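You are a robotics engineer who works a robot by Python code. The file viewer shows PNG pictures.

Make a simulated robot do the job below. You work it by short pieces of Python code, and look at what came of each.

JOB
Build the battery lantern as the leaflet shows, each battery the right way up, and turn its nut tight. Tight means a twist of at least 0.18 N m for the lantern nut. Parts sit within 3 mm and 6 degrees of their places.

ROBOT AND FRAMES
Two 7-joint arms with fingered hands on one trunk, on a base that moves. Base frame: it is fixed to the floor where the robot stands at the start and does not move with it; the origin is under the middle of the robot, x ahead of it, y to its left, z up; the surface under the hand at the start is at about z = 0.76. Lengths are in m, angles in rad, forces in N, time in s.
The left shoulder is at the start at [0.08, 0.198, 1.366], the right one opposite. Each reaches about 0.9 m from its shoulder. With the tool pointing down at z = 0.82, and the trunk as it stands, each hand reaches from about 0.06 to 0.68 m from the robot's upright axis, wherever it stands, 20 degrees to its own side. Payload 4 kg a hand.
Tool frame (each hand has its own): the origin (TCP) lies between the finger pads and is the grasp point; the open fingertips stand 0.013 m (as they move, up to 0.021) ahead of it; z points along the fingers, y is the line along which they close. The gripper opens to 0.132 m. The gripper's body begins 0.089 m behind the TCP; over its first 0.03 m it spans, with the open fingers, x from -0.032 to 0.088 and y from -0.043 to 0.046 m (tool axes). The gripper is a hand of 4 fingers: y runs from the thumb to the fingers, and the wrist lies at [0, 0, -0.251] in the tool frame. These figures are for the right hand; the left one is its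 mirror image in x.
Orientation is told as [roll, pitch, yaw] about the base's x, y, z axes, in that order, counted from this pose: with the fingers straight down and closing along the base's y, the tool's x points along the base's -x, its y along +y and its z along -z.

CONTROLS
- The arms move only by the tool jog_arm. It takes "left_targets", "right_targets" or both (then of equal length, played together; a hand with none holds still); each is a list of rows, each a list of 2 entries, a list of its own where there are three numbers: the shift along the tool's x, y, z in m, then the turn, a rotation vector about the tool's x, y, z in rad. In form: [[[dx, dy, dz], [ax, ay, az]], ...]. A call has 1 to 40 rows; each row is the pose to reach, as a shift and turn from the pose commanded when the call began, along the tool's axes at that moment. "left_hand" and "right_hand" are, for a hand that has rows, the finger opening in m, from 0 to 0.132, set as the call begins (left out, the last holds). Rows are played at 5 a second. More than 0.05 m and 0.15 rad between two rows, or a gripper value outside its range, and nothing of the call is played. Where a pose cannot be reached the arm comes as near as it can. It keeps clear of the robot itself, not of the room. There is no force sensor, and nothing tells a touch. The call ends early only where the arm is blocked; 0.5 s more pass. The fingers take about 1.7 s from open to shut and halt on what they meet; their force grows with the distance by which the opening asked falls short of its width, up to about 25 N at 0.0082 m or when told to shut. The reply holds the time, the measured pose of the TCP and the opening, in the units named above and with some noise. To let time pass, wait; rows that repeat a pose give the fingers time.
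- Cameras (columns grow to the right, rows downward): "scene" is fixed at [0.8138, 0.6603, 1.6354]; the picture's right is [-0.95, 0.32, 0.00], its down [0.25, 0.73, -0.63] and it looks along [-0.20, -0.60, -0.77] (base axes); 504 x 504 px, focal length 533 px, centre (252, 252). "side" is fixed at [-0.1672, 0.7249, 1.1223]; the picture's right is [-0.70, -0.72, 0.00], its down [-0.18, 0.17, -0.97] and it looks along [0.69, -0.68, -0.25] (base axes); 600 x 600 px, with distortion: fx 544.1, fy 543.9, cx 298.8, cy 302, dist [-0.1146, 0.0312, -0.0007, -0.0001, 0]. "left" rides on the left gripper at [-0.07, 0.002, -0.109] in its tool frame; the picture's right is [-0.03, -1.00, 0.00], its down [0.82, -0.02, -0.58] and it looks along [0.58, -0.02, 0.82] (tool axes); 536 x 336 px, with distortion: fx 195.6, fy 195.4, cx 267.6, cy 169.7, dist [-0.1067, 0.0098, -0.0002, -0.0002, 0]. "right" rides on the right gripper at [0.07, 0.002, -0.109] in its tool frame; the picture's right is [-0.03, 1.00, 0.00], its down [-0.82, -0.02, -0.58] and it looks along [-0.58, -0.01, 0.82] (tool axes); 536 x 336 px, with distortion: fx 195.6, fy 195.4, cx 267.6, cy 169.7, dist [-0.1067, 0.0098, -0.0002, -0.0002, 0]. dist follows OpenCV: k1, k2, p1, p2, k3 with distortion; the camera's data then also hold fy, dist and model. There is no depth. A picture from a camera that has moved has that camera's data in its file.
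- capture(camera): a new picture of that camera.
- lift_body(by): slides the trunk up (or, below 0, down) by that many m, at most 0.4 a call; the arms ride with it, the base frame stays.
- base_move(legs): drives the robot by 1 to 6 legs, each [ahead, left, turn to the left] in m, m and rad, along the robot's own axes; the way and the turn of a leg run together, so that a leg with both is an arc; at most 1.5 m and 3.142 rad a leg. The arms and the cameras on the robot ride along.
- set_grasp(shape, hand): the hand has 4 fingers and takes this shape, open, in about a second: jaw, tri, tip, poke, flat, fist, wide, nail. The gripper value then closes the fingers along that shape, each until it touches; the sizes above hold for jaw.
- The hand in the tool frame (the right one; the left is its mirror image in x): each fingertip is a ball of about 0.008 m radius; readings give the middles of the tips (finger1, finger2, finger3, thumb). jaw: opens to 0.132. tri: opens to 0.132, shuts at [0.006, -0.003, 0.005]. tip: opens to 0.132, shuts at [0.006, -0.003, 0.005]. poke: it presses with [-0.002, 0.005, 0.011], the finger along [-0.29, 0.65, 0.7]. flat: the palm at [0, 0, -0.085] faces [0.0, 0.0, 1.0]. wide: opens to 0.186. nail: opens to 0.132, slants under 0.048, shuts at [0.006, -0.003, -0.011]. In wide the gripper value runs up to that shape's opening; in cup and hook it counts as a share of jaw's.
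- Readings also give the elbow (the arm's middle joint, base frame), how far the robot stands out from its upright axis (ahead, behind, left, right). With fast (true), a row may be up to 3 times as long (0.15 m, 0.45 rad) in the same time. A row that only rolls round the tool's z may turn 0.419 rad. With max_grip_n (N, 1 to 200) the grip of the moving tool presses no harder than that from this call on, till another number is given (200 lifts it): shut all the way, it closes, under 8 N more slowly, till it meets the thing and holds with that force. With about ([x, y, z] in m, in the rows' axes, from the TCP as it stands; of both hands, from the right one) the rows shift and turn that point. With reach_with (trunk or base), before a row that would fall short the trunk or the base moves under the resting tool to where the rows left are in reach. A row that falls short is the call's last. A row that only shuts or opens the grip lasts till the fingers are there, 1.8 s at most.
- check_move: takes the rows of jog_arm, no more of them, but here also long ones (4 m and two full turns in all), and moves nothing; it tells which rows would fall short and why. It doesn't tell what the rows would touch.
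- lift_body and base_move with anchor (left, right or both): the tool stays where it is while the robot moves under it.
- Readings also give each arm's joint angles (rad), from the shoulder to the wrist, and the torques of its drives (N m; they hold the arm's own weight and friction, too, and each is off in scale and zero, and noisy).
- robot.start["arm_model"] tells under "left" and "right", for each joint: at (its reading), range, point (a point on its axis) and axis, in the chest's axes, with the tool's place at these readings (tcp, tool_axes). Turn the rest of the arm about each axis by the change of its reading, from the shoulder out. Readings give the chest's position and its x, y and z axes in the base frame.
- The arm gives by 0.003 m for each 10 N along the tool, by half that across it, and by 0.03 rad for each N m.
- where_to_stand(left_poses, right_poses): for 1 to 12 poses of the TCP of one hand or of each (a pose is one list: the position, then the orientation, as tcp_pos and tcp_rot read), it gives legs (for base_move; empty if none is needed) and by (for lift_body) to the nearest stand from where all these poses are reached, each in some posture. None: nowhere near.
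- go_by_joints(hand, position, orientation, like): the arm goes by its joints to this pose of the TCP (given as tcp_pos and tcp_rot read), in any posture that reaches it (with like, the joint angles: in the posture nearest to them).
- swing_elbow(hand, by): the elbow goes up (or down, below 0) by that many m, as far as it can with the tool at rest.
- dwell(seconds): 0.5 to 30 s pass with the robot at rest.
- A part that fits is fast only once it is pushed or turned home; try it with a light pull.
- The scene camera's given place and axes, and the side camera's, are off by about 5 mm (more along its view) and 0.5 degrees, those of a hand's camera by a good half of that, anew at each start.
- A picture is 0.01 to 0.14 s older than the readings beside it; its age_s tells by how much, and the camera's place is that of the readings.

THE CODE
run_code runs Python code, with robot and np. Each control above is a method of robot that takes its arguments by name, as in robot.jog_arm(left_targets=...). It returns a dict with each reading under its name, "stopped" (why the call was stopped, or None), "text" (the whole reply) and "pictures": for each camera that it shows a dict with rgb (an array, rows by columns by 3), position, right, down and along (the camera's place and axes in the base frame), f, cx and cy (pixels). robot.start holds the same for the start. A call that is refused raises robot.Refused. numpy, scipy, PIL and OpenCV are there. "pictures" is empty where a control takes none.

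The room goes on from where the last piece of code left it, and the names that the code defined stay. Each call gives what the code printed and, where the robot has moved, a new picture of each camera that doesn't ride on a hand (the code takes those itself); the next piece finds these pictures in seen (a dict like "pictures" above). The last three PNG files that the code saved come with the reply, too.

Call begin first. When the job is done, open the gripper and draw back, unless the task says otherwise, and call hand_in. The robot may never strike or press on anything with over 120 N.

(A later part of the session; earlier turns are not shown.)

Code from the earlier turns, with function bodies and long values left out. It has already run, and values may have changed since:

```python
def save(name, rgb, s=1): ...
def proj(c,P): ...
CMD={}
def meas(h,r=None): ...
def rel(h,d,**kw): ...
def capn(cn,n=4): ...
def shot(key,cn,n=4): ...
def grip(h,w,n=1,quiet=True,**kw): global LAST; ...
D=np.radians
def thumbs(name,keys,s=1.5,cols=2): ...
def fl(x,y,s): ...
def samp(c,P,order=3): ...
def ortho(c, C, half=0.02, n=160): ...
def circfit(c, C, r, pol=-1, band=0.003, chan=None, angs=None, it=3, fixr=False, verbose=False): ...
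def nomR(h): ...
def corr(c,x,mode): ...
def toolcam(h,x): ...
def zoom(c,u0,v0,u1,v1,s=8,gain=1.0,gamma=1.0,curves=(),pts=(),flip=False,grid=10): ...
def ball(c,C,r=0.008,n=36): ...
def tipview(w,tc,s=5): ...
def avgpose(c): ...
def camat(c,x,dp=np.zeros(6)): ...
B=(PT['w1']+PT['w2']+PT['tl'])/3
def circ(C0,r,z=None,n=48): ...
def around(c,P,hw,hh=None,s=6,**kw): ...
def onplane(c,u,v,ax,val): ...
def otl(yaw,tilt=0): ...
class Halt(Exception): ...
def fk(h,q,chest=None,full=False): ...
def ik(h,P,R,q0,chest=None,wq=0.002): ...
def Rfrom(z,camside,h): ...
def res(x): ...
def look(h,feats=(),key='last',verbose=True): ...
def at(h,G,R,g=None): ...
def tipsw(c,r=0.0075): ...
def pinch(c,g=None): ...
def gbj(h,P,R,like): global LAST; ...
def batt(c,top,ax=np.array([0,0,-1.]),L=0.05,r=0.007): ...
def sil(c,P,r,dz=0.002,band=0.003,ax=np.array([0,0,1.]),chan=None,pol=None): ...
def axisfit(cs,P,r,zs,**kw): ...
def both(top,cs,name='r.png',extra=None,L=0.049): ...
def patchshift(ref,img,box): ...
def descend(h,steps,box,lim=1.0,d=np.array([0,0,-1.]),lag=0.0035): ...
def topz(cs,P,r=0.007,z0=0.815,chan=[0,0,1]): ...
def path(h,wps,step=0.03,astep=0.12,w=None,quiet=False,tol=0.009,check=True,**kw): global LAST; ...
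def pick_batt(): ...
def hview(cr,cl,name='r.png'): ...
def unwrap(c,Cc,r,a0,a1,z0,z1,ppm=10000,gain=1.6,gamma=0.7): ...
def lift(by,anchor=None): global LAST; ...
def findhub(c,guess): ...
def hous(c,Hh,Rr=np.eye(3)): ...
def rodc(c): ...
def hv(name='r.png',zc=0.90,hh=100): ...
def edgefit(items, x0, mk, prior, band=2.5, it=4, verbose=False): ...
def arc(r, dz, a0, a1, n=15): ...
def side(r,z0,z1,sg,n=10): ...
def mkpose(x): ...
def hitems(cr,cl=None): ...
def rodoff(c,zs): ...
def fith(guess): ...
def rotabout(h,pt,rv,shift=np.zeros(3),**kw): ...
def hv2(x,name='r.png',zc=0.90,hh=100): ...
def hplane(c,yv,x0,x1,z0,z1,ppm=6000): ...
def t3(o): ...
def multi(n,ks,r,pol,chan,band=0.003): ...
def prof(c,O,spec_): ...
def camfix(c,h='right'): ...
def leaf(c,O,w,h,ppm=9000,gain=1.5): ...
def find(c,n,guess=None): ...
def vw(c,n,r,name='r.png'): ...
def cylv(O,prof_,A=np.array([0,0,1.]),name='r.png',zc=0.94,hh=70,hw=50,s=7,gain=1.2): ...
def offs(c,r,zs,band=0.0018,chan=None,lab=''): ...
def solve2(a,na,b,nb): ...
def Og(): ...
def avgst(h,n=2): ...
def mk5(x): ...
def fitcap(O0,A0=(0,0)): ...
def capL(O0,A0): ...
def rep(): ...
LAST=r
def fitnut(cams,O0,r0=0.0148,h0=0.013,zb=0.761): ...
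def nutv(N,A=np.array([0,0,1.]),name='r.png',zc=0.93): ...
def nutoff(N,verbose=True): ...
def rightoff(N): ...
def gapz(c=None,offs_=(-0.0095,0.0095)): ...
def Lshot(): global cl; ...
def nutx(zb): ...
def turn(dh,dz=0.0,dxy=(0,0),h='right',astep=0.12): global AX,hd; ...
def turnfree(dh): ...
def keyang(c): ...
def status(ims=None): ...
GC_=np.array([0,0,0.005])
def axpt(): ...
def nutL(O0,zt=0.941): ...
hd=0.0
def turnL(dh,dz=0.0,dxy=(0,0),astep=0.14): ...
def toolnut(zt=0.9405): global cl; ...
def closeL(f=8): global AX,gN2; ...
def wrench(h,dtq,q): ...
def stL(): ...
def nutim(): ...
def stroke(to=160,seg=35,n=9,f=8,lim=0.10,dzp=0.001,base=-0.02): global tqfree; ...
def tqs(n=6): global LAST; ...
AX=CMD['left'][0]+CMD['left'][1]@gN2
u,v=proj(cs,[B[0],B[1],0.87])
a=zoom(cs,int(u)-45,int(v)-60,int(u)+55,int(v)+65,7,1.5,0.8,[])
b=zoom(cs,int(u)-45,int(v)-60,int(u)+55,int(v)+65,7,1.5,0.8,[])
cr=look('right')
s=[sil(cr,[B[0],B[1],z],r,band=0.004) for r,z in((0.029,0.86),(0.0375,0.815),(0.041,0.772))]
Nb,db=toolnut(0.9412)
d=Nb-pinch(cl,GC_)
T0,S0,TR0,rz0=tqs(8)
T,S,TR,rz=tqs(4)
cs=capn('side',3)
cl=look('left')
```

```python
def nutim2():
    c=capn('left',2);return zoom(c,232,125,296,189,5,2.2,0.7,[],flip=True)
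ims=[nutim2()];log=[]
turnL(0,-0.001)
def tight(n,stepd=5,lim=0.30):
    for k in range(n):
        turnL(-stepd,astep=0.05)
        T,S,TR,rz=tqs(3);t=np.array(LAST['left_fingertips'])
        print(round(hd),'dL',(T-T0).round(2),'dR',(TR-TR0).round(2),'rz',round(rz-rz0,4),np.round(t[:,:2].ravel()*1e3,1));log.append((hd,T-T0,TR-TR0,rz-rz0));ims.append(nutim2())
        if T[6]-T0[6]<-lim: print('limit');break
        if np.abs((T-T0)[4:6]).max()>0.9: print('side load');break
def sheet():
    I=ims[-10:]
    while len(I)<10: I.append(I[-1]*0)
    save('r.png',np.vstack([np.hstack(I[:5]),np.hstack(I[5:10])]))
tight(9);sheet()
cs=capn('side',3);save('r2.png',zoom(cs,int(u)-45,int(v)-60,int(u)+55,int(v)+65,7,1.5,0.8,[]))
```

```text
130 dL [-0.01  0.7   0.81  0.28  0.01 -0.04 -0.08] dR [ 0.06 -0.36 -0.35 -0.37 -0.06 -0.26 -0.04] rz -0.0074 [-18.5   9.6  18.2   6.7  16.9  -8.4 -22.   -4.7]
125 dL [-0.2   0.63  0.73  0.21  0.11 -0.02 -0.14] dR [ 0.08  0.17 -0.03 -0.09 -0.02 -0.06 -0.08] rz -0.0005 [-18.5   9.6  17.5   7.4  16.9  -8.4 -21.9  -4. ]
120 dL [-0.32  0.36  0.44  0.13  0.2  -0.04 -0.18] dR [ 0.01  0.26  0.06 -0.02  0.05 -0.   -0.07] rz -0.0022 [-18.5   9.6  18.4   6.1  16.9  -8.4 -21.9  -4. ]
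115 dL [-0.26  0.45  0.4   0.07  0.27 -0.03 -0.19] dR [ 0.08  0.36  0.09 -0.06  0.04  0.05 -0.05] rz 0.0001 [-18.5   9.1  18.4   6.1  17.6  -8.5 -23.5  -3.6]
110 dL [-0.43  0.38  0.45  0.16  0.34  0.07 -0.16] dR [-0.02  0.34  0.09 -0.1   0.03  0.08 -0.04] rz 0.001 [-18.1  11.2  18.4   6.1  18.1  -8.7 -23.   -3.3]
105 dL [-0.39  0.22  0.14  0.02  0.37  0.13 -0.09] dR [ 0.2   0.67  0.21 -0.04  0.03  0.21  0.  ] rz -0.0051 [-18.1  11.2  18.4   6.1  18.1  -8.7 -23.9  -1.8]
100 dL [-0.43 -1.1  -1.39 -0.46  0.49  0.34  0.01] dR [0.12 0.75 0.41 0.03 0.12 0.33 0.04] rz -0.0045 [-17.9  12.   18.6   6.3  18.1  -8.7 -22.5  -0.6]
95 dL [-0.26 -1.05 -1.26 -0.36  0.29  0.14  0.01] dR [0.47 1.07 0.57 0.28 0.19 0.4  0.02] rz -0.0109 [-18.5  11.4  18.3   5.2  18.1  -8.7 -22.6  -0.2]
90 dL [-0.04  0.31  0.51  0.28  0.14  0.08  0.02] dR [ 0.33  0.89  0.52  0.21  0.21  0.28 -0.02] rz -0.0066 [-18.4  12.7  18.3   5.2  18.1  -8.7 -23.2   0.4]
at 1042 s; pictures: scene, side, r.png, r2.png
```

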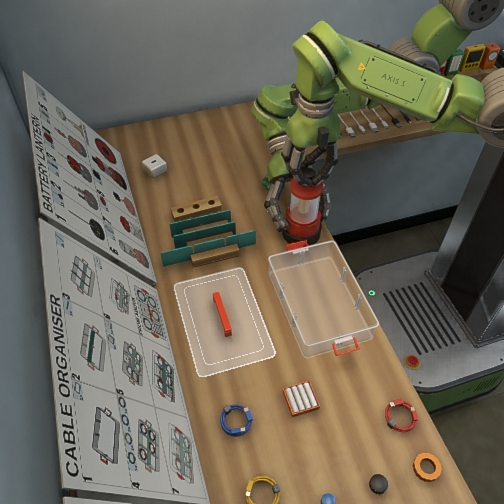

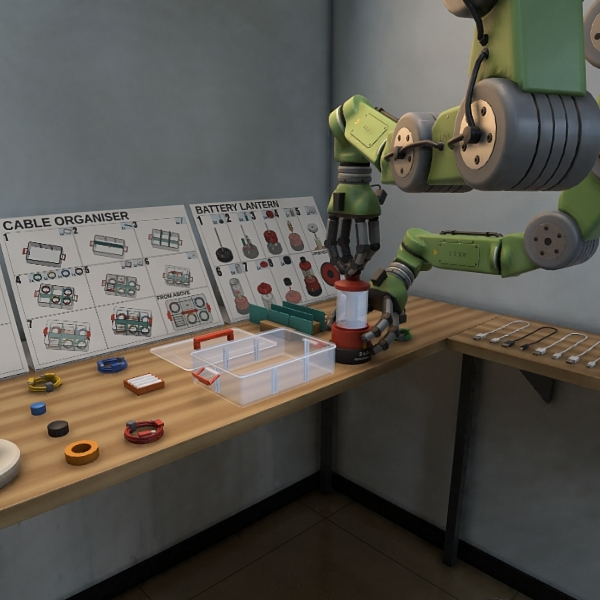

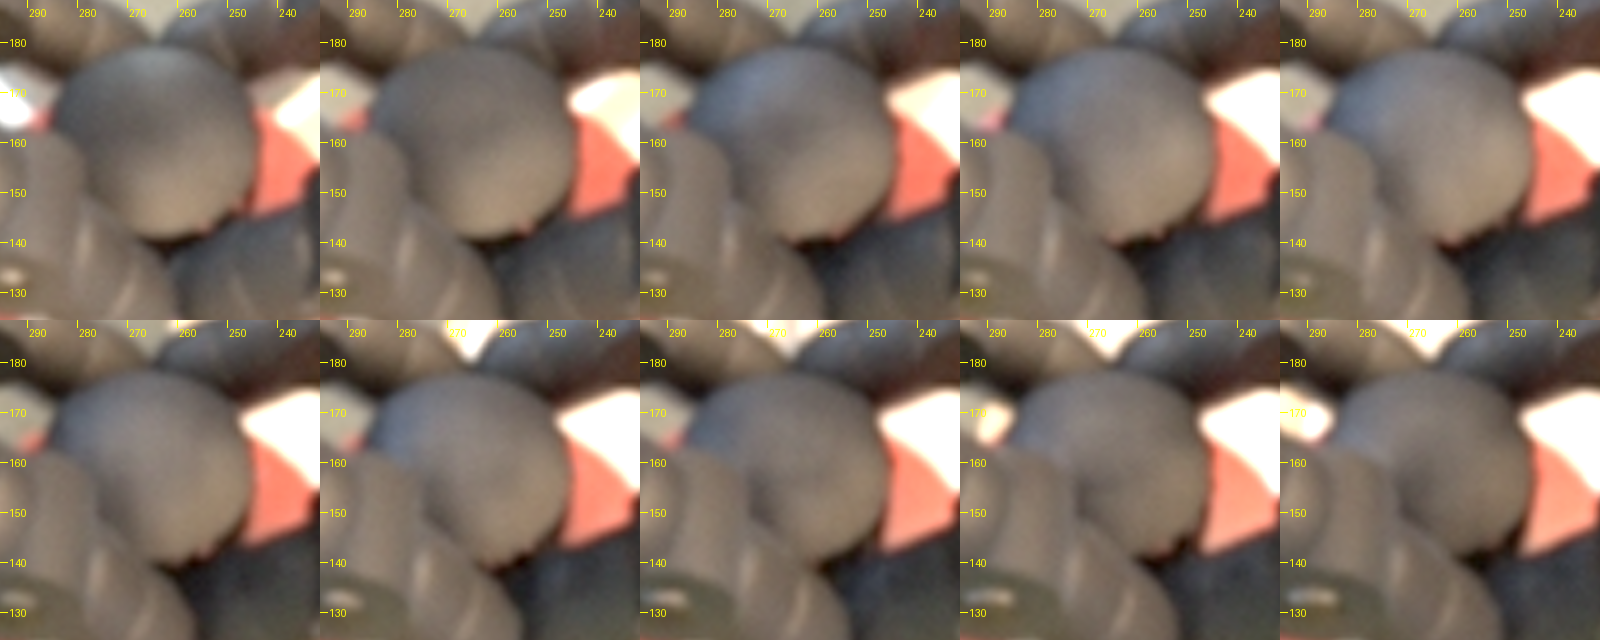

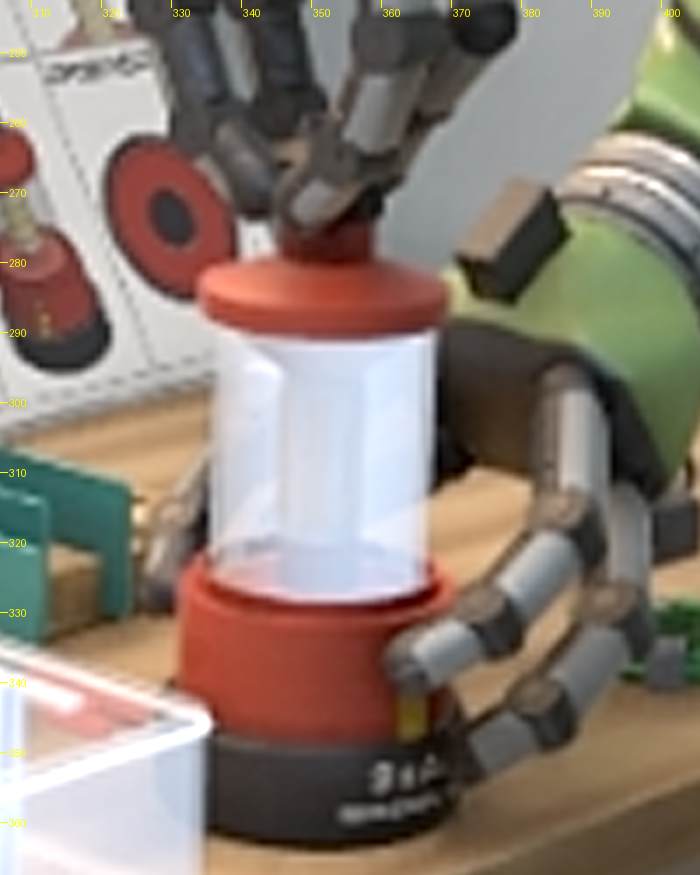

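```python
grip('left',0.046,5,quiet=True,max_grip_n=6)
T,S,TRa,rz=tqs(2);zr0=meas('right')[0][2]
for k in range(2):
    rel('right',[0,0,-0.0015],quiet=True,check=False)
    T,S,TR,rz=tqs(2);print('R',(TR-TRa).round(2),np.round((meas('right')[0]-CMD['right'][0])*1e3,1))
Nb,db=toolnut(0.9419)
d=Nb-pinch(cl,GC_);print(d)
gN2=np.array([0.018,0.0,0.005])
turnL(120-hd,0.9318-AX[2],d[:2]*0.7)
Nb,db=toolnut(0.9419)
save('r.png',zoom(cl,200,110,330,220,7,1.4,0.8,tipsw(cl)+[proj(cl,circ(Nb,0.0146,n=24)),proj(cl,circ(Nb,0.033,0.9047,40))],flip=True))
cs=capn('side',3);save('r2.png',zoom(cs,int(u)-45,int(v)-60,int(u)+55,int(v)+65,7,1.5,0.8,[]))
```

```text
R [ 0.33 -1.   -0.99 -0.84 -0.72 -0.3  -0.09] [ 1.2 -0.7  2.4]
R [ 0.43 -0.9  -1.22 -1.04 -0.9  -0.34 -0.14] [ 1.4 -0.6  3.6]
   res [(0.16, 13)]
hd 90.0 nut in tool mm [-3.3  0.6 -6.1] world [ 0.4642 -0.0316  0.9419] tip z 0.9308 j [-0.536, -0.185, 1.463, 0.588, 0.88, -2.365, 1.426]
[ 0.0005 -0.0033  0.0111]
   res [(-0.06, 25)]
hd 120.0 nut in tool mm [18.1 -3.9 -5.5] world [ 0.4604 -0.033   0.9419] tip z 0.9314 j [-0.56, -0.089, 1.482, 0.415, 0.819, -2.278, 1.916]
at 1053 s; pictures: scene, side, r.png, r2.png
```

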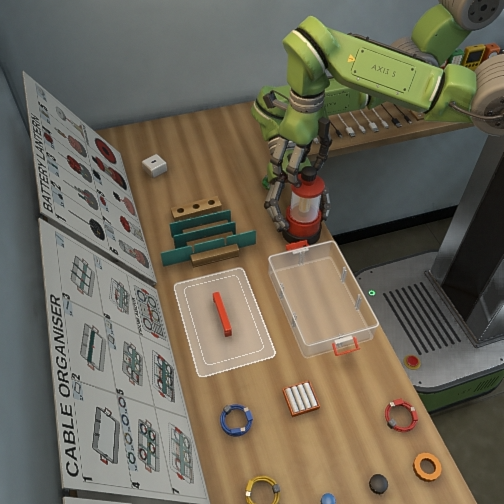

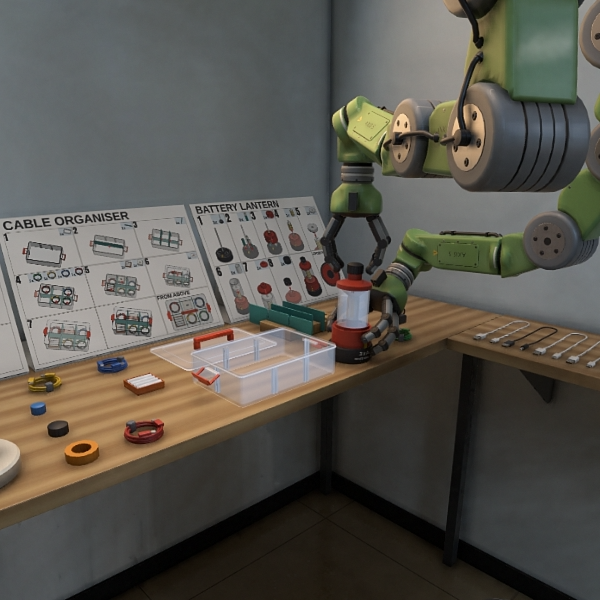

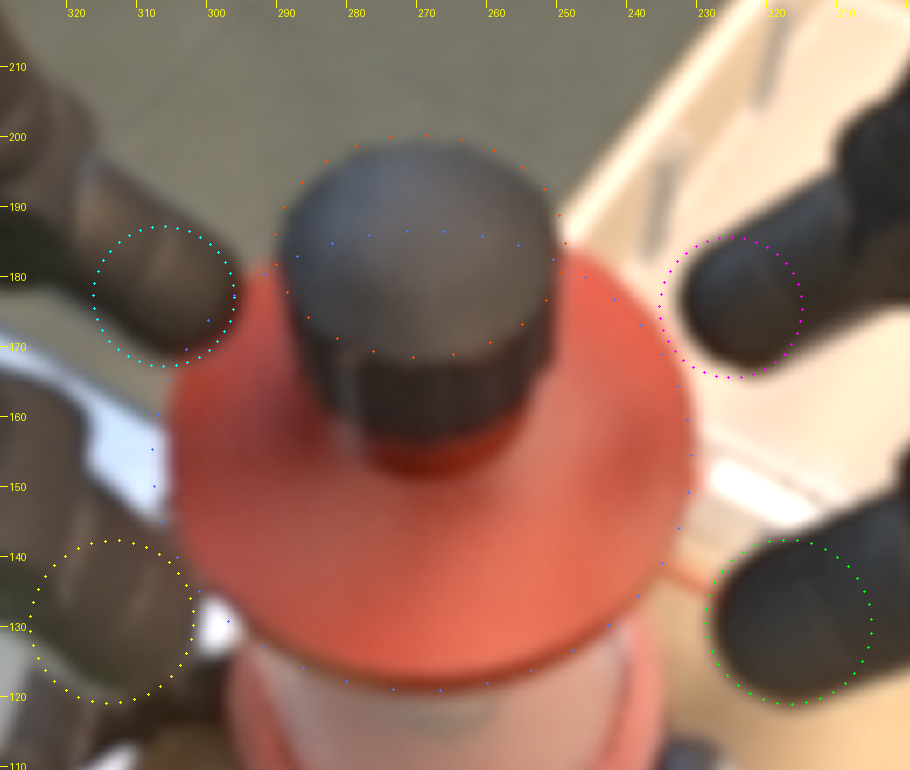

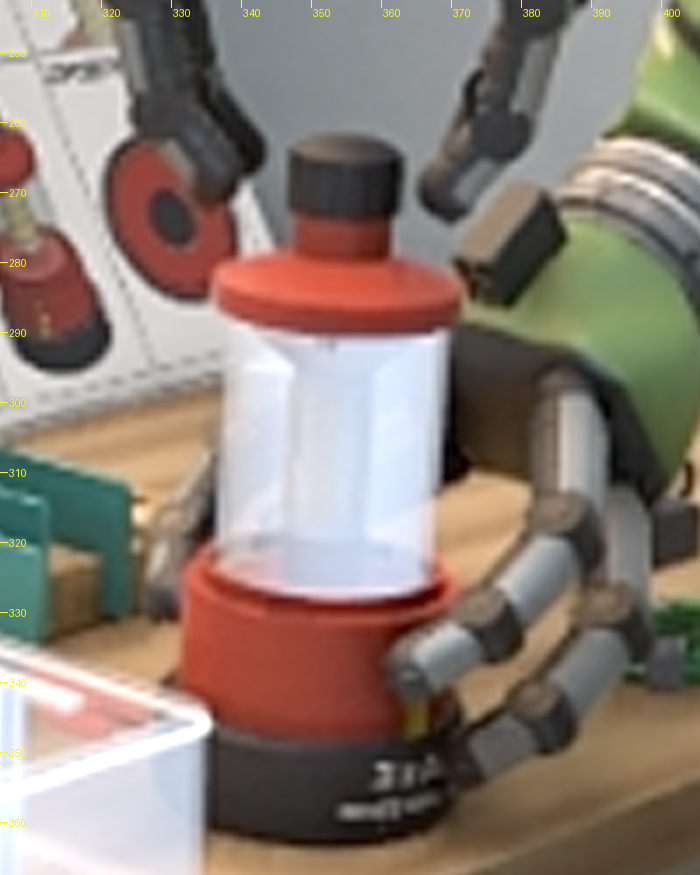

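```python
def wr(dt):
    q=LAST['left_joint angles'];P,R,pts,axs=wrench('left',dt,q);c=P+R@gN2
    J=np.array([np.concatenate([np.cross(a,c-p),a]) for a,p in zip(axs,pts)])
    sig=np.array([0.12,1.2,0.9,0.3,0.06,0.06,0.015]);pri=np.array([20,20,20,0.08,0.08,5])
    A_=np.vstack([J/sig[:,None],np.diag(1/pri)]);b=np.concatenate([dt/sig,np.zeros(6)]);w=np.linalg.lstsq(A_,b,rcond=None)[0]
    return R.T@w[:3],w[5]
def nutx_():
    global cl
    c=dict(cl);c['rgb']=capn('left',2)['rgb'];keep=cl;cl=c;P,R=cl['pose']
    def mk(x): return (P+R@np.array([x[0],x[1],zN]),-R[:,2])
    x=edgefit([(cl,arc(0.0146,-0.001,115,245,19),None),(cl,arc(0.0146,-0.001,-50,50,11),None)],lastx,mk,np.array([.003,.003]),band=3);cl=keep;lastx[:]=x;return x*1e3,c
d=Nb-pinch(cl,gN2);print(d)
turnL(5,0,d[:2]);turnL(-5)
Nb,db=toolnut(0.9419);zN=db[2];lastx=db[:2].copy()
print(nutx_()[0])
T0,S0,TR0,rz0=tqs(8);print('free',T0.round(3),S0.round(3),TR0.round(2),round(rz0,4))
grip('left',0.0,5,quiet=False,max_grip_n=6)
T,S,TR,rz=tqs(2);print('6N',(T-T0).round(2),wr(T-T0),nutx_()[0])
grip('left',0.0,4,quiet=False,max_grip_n=200)
T,S,TR,rz=tqs(2);print('full',(T-T0).round(2),wr(T-T0));x,c=nutx_();print(x)
save('r.png',zoom(c,220,130,310,215,9,1.8,0.75,[],flip=True))
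```

```text
[-0.0035 -0.002   0.0105]
   res [(0.01, 25)]
hd 120.0 nut in tool mm [18.9  0.4 -5. ] world [ 0.4611 -0.0333  0.9419] tip z 0.9319 j [-0.571, -0.105, 1.497, 0.417, 0.812, -2.271, 1.92]
[19.1364  0.3745]
free [-0.044 15.435 17.672  4.326  0.079  0.001 -0.019] [0.036 0.054 0.056 0.049 0.016 0.019 0.003] [-0.08  7.07  8.71  5.28  0.18  0.08 -0.44] 0.0072
left w 0.0 [[-0.0175, 0.009, 0.0076], [0.018, 0.0229, 0.009], [0.0182, -0.0188, 0.0098], [-0.0188, -0.0068, 0.0072]] None
6N [-0.17 -1.89 -1.43 -0.37  0.15  0.12 -0.08] (array([-0.5184, -0.0598,  2.2966]), np.float64(-0.08235914540376843)) [18.6468  1.5726]
left w 0.0 [[-0.0181, 0.009, 0.0063], [0.0182, 0.0208, 0.0079], [0.018, -0.0174, 0.0087], [-0.0189, -0.0054, 0.0057]] None
full [-0.16  0.18  0.29  0.06  0.1  -0.12 -0.26] (array([ 0.0433,  0.0928, -0.254 ]), np.float64(-0.2593944189877231))
[18.6153  1.1801]
at 1065 s; pictures: scene, side, r.png
```

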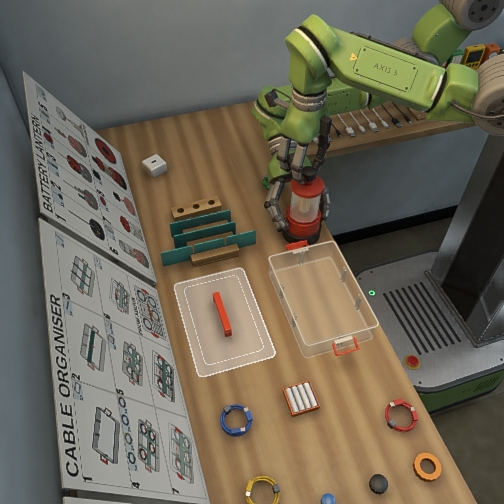

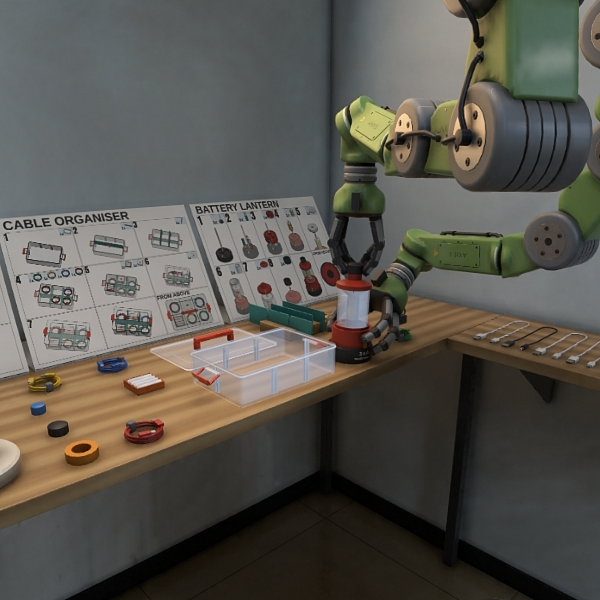

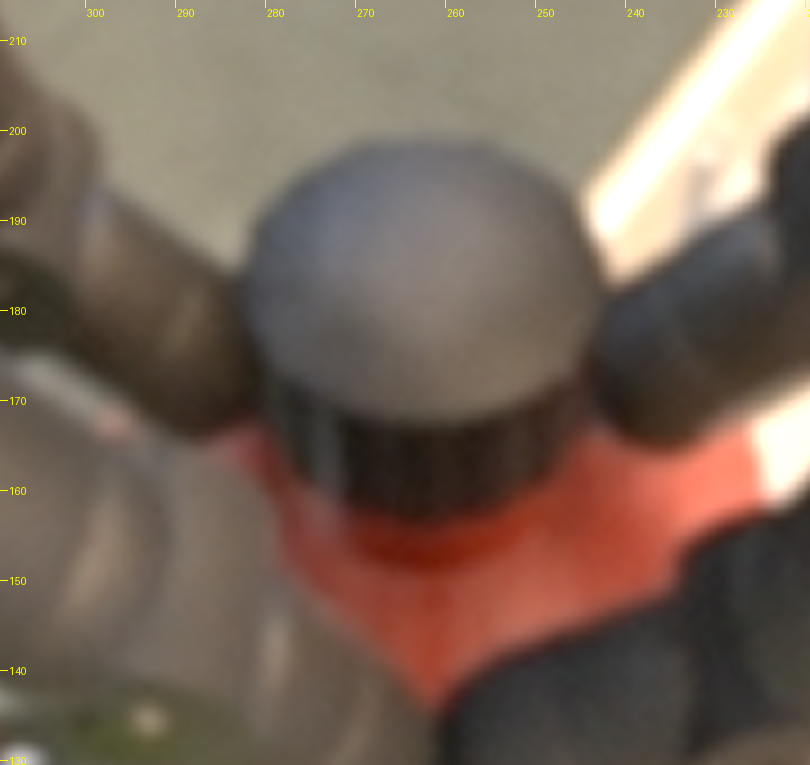

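```python
ims=[]
def step(dh,n=2):
    if dh: turnL(dh,astep=0.05)
    T,S,TR,rz=tqs(n);t=np.array(LAST['left_fingertips']);F,M=wr(T-T0);x,c=nutx_();ims.append(zoom(c,230,145,294,209,5,2.2,0.7,[],flip=True))
    print(round(hd,1),'M',round(M,3),'j7',round(T[6]-T0[6],3),'F',F.round(1),'nut',x.round(1),'rz',round(rz-rz0,4),'dR',(TR-TR0).round(2),np.round(t[[1,2]].ravel()*1e3,1));return M,F,x
step(0,6)
for k in range(4):
    M,F,x=step(-2)
    if M<-0.42 or abs(x[0]-18.6)>1.8 or np.abs(F[:2]).max()>3: break
sheet()
```

```text
120.0 M -0.264 j7 -0.268 F [-0.1  0.2  0.1] nut [18.1  1.1] rz 0.0057 dR [-0.35  0.17  0.09  0.03  0.11 -0.11 -0.09] [ 18.2  20.8   7.9  18.  -17.4   8.7]
118.0 M -0.267 j7 -0.276 F [-0.3  0.5 -0.6] nut [17.9  1. ] rz 0.0059 dR [-0.37  0.13  0.09  0.06  0.14 -0.17 -0.12] [ 18.2  20.8   7.9  18.8 -18.8   8.3]
116.0 M -0.267 j7 -0.266 F [-0.1 -0.1  1.1] nut [18.   0.9] rz 0.0038 dR [-0.36  0.25  0.15  0.03  0.16 -0.16 -0.09] [ 18.2  20.8   7.9  18.8 -18.8   8.3]
114.0 M -0.287 j7 -0.301 F [-0.4  0.8 -0.5] nut [18.   0.9] rz 0.0042 dR [-0.48  0.31  0.21  0.12  0.22 -0.15 -0.15] [ 18.2  20.8   7.9  18.8 -18.8   8.3]
112.0 M -0.287 j7 -0.296 F [ 0.1  0.5 -0.3] nut [17.9  1. ] rz 0.0076 dR [-0.36  0.36  0.18  0.2   0.2  -0.11 -0.13] [ 18.2  20.8   7.9  18.8 -18.8   8.3]
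at 1075 s; pictures: scene, side, r.png
```

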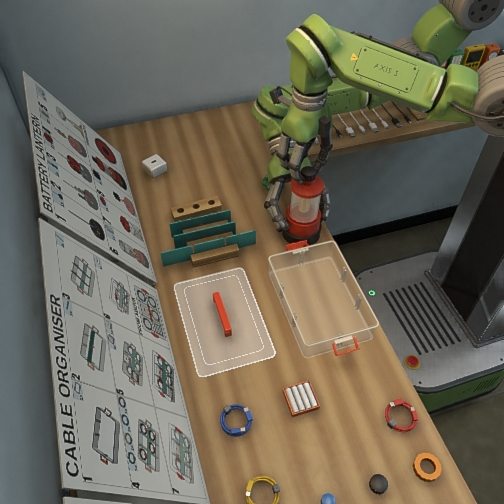

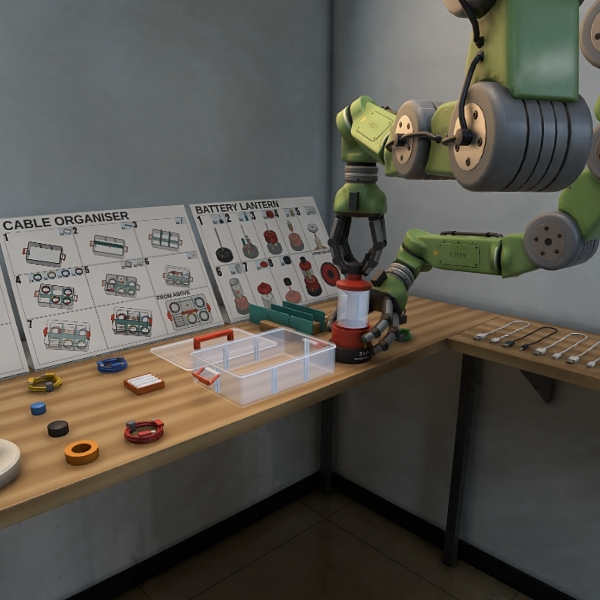

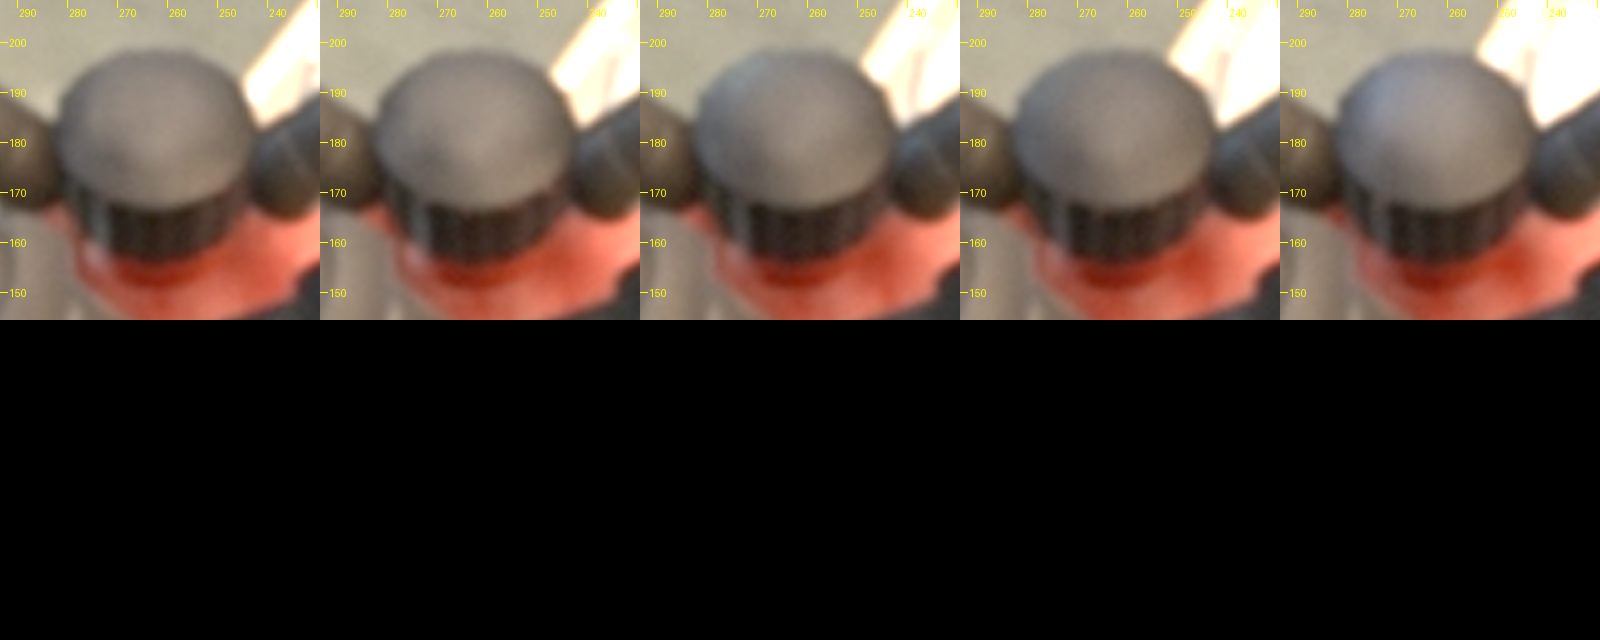

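```python
def wrR(dt):
    q=LAST['right_joint angles'];P,R,pts,axs=wrench('right',dt,q);c=P+R@GC_
    J=np.array([np.concatenate([np.cross(a,c-p),a]) for a,p in zip(axs,pts)])
    sig=np.array([0.15,0.6,0.5,0.25,0.08,0.08,0.025]);pri=np.array([10,10,10,0.3,0.3,2])
    w=np.linalg.lstsq(np.vstack([J/sig[:,None],np.diag(1/pri)]),np.concatenate([dt/sig,np.zeros(6)]),rcond=None)[0];return w
def step(dh,n=2):
    if dh: turnL(dh,astep=0.05)
    T,S,TR,rz=tqs(n);t=np.array(LAST['left_fingertips']);F,M=wr(T-T0);x,c=nutx_();ims.append(zoom(c,230,145,294,209,5,2.2,0.7,[],flip=True))
    print(round(hd,1),'M',round(M,3),'F',F.round(1),'nut',x.round(1),'rz',round(rz-rz0,4),'right Mz',wrR(TR-TR0)[5].round(2),'dRj7',(TR-TR0)[6].round(2),np.round(t[[1,2]].ravel()*1e3,1));return M,F,x
ims=[]
key0=capn('side',4)
for k in range(8):
    M,F,x=step(1.0)
    if M>-0.05: break
print('reload')
for k in range(12):
    M,F,x=step(-1.5)
    if M<-0.31 or abs(x[0]-18.2)>1.8 or np.abs(F[:2]).max()>3: break
sheet()
key1=capn('side',4)
save('r2.png',np.hstack([zoom(c,int(u)-45,int(v)-60,int(u)+55,int(v)+65,7,1.5,0.8,[]) for c in(key0,key1)]))
```

```text
113.0 M -0.208 F [-0.5  0.7 -0.4] nut [17.8  0.9] rz 0.0032 right Mz 0.22 dRj7 -0.14 [ 18.   20.1   8.1  18.8 -18.8   8.3]
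114.0 M -0.13 F [-0.2  0.6 -0.9] nut [17.5  0.8] rz -0.0033 right Mz 0.18 dRj7 -0.11 [ 18.   20.1   8.1  18.8 -18.8   8.3]
115.0 M -0.044 F [-0.3  0.4 -0.7] nut [17.5  0.8] rz -0.0017 right Mz 0.08 dRj7 -0.06 [ 18.   20.1   8.1  18.8 -18.8   8.3]
reload
113.5 M -0.172 F [-0.4  0.2  1.2] nut [17.8  0.7] rz 0.0035 right Mz 0.16 dRj7 -0.11 [ 18.   20.1   8.1  18.8 -18.8   8.3]
112.0 M -0.23 F [-0.7  0.6  0.7] nut [18.   0.8] rz 0.0076 right Mz 0.11 dRj7 -0.12 [ 18.   20.1   8.1  18.8 -18.8   8.3]
110.5 M -0.264 F [-0.4  0.9 -0.4] nut [17.8  0.8] rz 0.0068 right Mz 0.31 dRj7 -0.14 [ 18.   20.1   8.1  18.8 -18.8   8.3]
109.0 M -0.265 F [-0.   0.3 -0.6] nut [17.7  0.6] rz 0.004 right Mz 0.27 dRj7 -0.14 [ 18.   20.1   8.1  18.8 -18.8   8.3]
107.5 M -0.295 F [-0.1  0.6 -0.8] nut [17.7  0.8] rz 0.0042 right Mz 0.31 dRj7 -0.15 [ 18.   20.1   8.1  18.8 -18.8   8.3]
106.0 M -0.297 F [ 0.1  0.2 -0.4] nut [17.4  0.9] rz 0.0023 right Mz 0.26 dRj7 -0.12 [ 18.   20.1   8.1  18.8 -18.8   8.3]
104.5 M -0.31 F [-0.1  0.6 -0.7] nut [17.4  0.8] rz 0.0045 right Mz 0.29 dRj7 -0.13 [ 18.   20.1   8.1  18.8 -18.8   8.3]
at 1090 s; pictures: scene, side, r.png, r2.png
```

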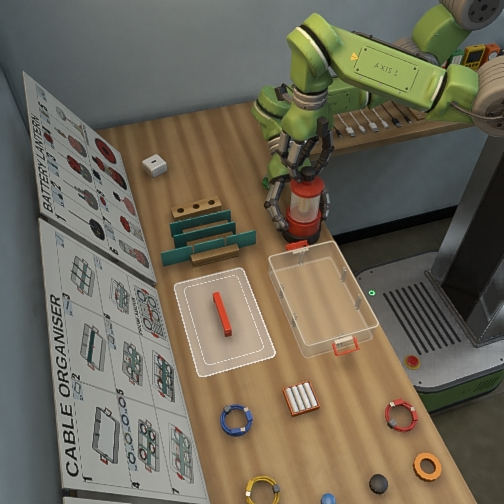

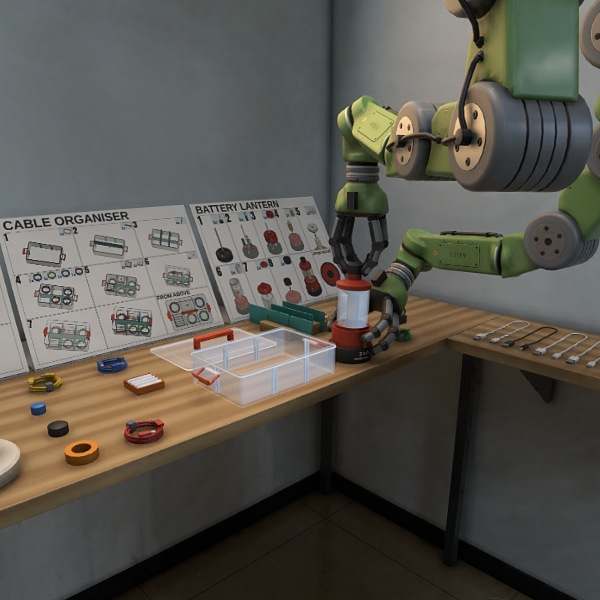

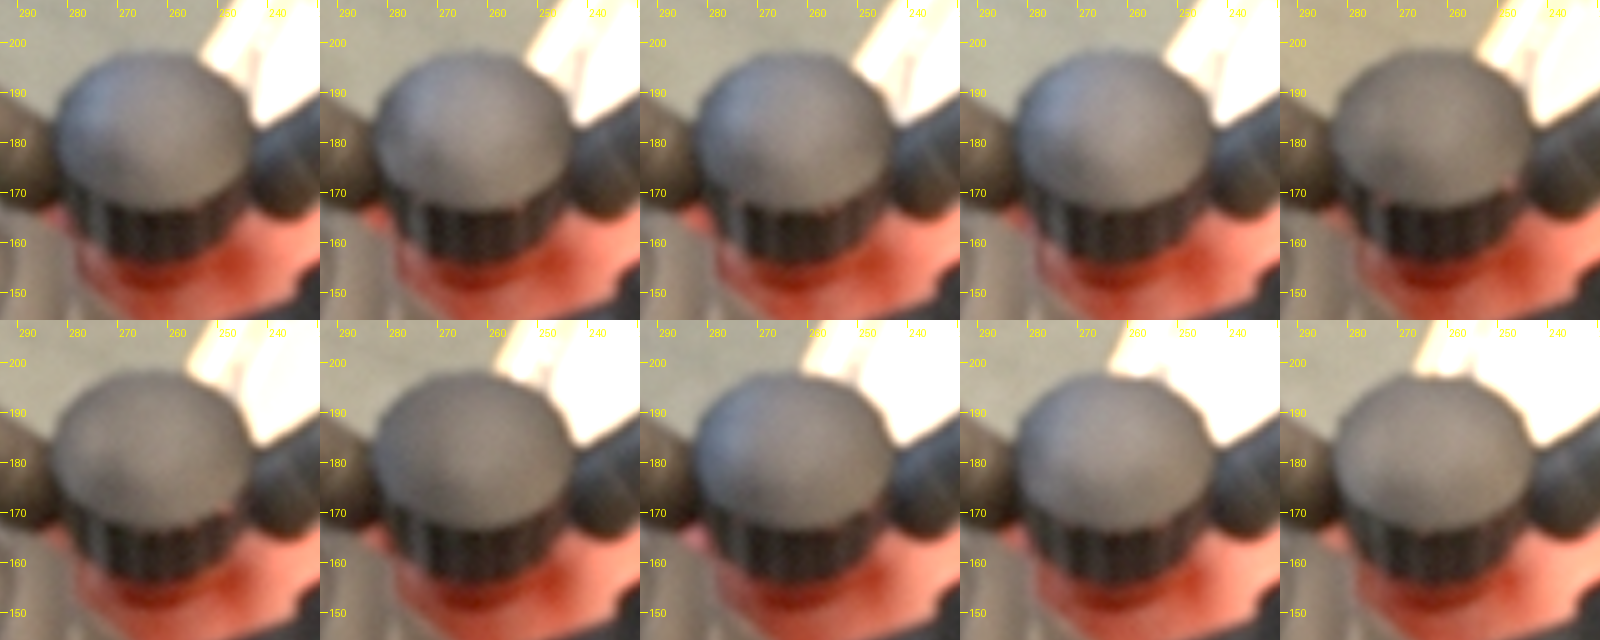

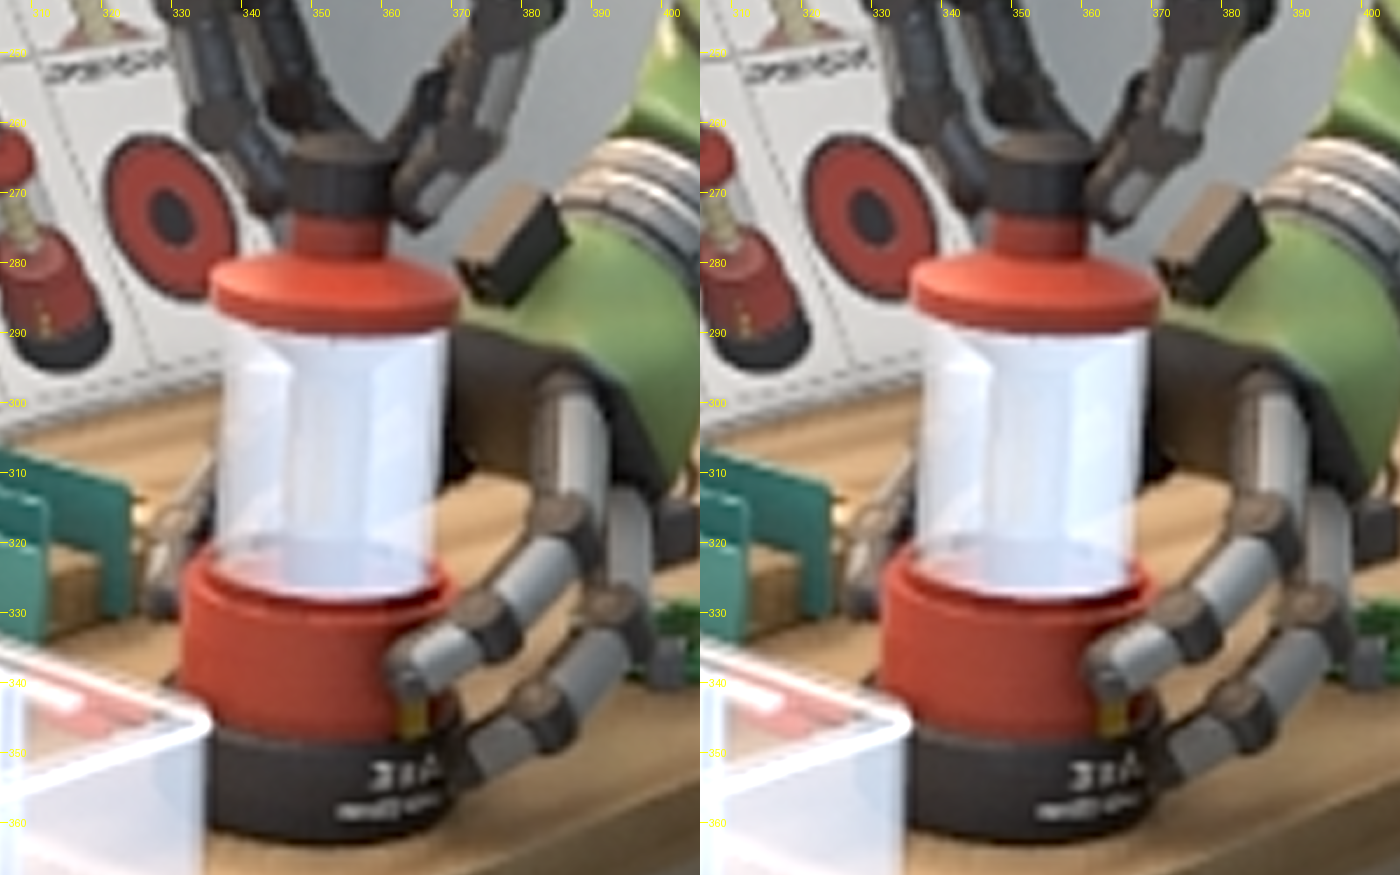

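```python
grip('left',0.046,6,quiet=False)
T,S,TR,rz=tqs(4);print('free again',(T-T0).round(3))
turnL(0,0.04)
rel('right',[0,0,0.001],quiet=True,check=False)
grip('right',0.05,2,quiet=True,max_grip_n=5)
grip('right',0.076,3,quiet=True)
grip('right',0.083,3,quiet=True)
grip('right',0.11,3,quiet=False)
robot.dwell(seconds=1.0)
cr=look('right')
save('r.png',zoom(cr,130,50,420,300,4,1.3,0.8,tipsw(cr),flip=True))
cs=capn('side',4);save('r2.png',zoom(cs,int(u)-45,int(v)-60,int(u)+55,int(v)+65,7,1.5,0.8,[]))
```

```text
left w 0.0453 [[-0.0176, 0.0315, 0.0049], [0.0179, 0.0307, 0.0052], [0.0175, -0.0308, 0.0062], [-0.0185, -0.0312, 0.0054]] None
free again [ 0.039 -0.145 -0.04  -0.041  0.006  0.001 -0.004]
right w 0.1085 [[0.0184, 0.062, 0.0055], [-0.018, 0.0627, 0.0054], [-0.0184, -0.0628, 0.0056], [0.0188, -0.0629, 0.005]] None
  pose-cmd [ 0.4 -1.6  1.5] [ 1.6 -3.3  2.3]
at 1102 s; pictures: scene, side, r.png, r2.png
```

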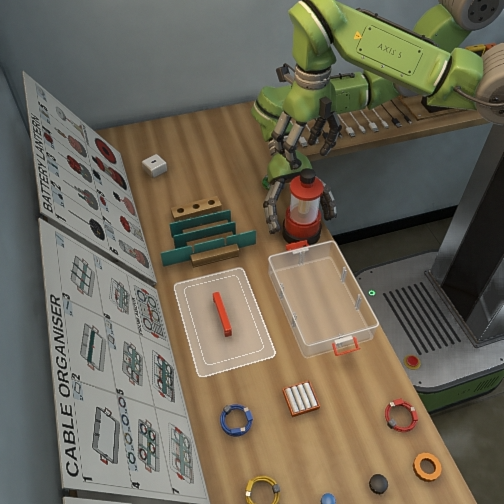

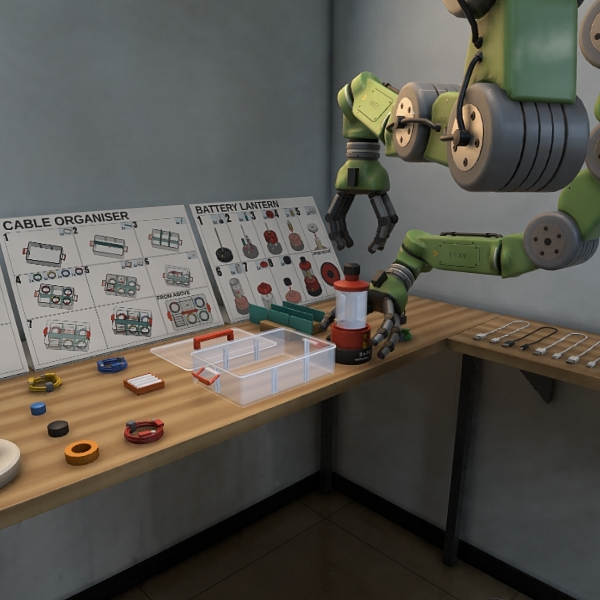

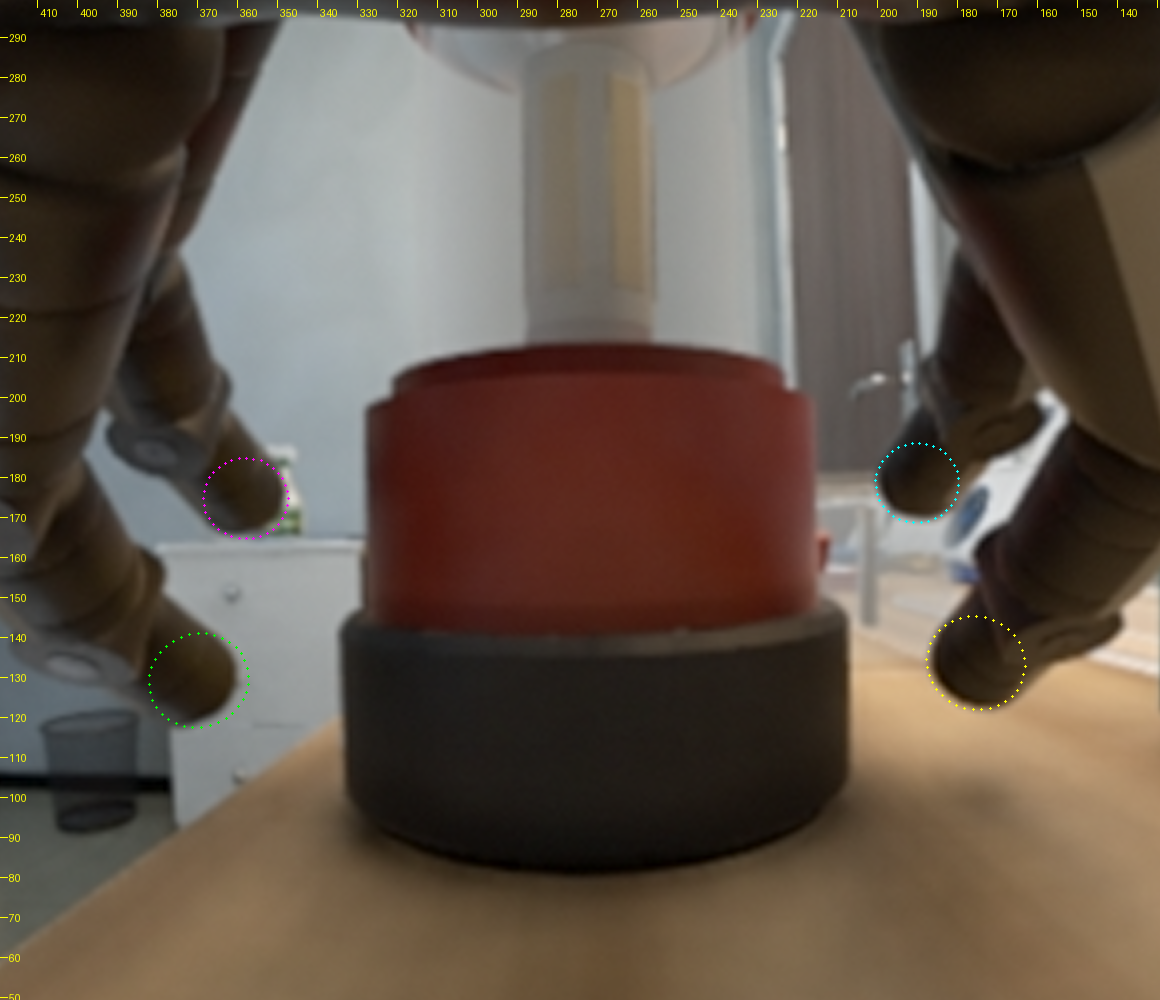

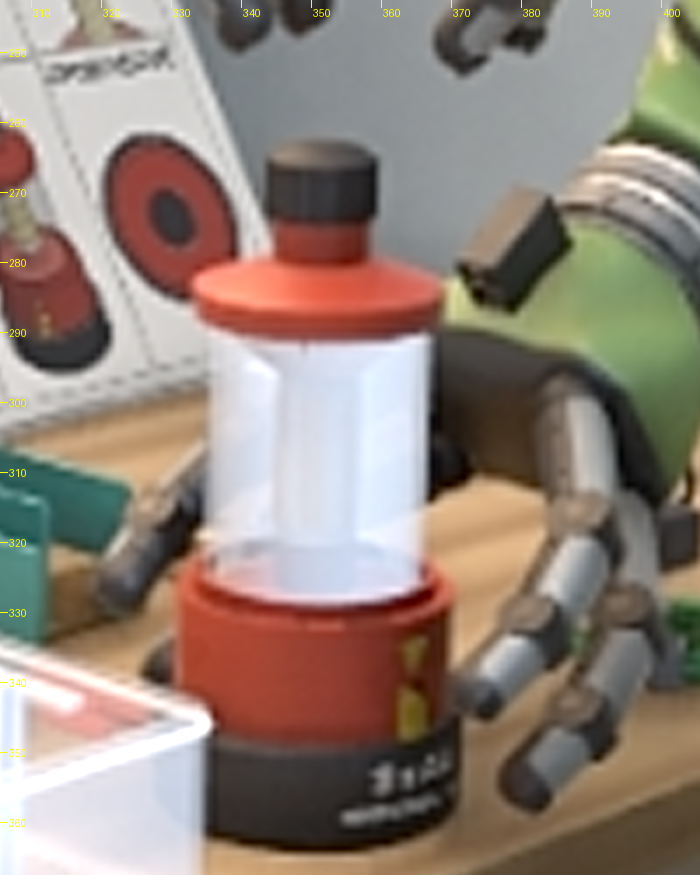

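```python
P,R=CMD['right']
path('right',[(P-R[:,2]*0.03+[0,0,0.004],R),(P-R[:,2]*0.10+[0,0,0.012],R)],step=0.015)
cr=look('right')
turnL(-hd,0.01)
path('left',[(CMD['left'][0]+[0.02,0.04,0.0],None),(np.array([0.47,0.10,0.97]),otl(D(-50),0.45)),(np.array([0.465,0.10,0.905]),otl(D(-88),0.7))],w=0.132)
cl=look('left')
for c in (cr,cl):
    print(c['name'],[np.round(np.array(sil(c,[B[0],B[1],z],r,band=0.004,dz=0.001)[:2])*1e3,2).tolist() for r,z in((0.0146,0.931),(0.013,0.918),(0.033,0.902),(0.029,0.86),(0.0375,0.812),(0.041,0.782))])
ims=[]
for c,s in ((cr,5),(cl,6)):
    u_,v_=proj(c,[B[0],B[1],0.855]);hh=600//s
    cv_=[np.vstack([proj(c,circ(B,r,z,32)) for r,z in((0.041,0.761),(0.0375,0.822),(0.033,0.8987),(0.013,0.9235),(0.0146,0.9385))]),np.vstack([proj(c,circ(B,r,z,20)) for r,z in((0.011,0.8365),(0.011,0.882))])]
    v0=int(np.clip(v_-hh,0,336-2*hh));ims.append(zoom(c,int(u_)-350//s,v0,int(u_)+350//s,v0+2*hh,s,1.25,0.8,cv_,flip=True))
save('r.png',np.hstack(ims))
```

```text
[right] t=1105.1 pos [ 0.4605 -0.1155  0.8677] rot [-0.007 -0.962  1.56 ] err(mm) [-0.7 -1.   1. ] rerr [ 0.002 -0.004  0.001] w 0.1085 stopped None
  pose-cmd [-0.2 -0.1  1.1] [ 1.7 -3.9  1.3]
[left] t=1112.6 pos [0.467  0.0988 0.9074] rot [-0.009  0.696  1.604] err(mm) [ 2.  -1.2  2.4] rerr [ 0.004 -0.007  0.004] w 0.1316 stopped None
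  pose-cmd [ 1.3 -1.4  0.9] [ 4.1 -6.2  6.6]
right [[-0.32, 14.57], [0.28, 12.53], [0.31, 32.52], [0.09, 29.48], [-1.23, 37.87], [-0.82, 42.43]]
left [[0.92, 15.57], [1.39, 13.29], [-1.23, 35.73], [0.4, 29.12], [0.6, 37.1], [1.24, 42.05]]
at 1113 s; pictures: scene, side, r.png
```

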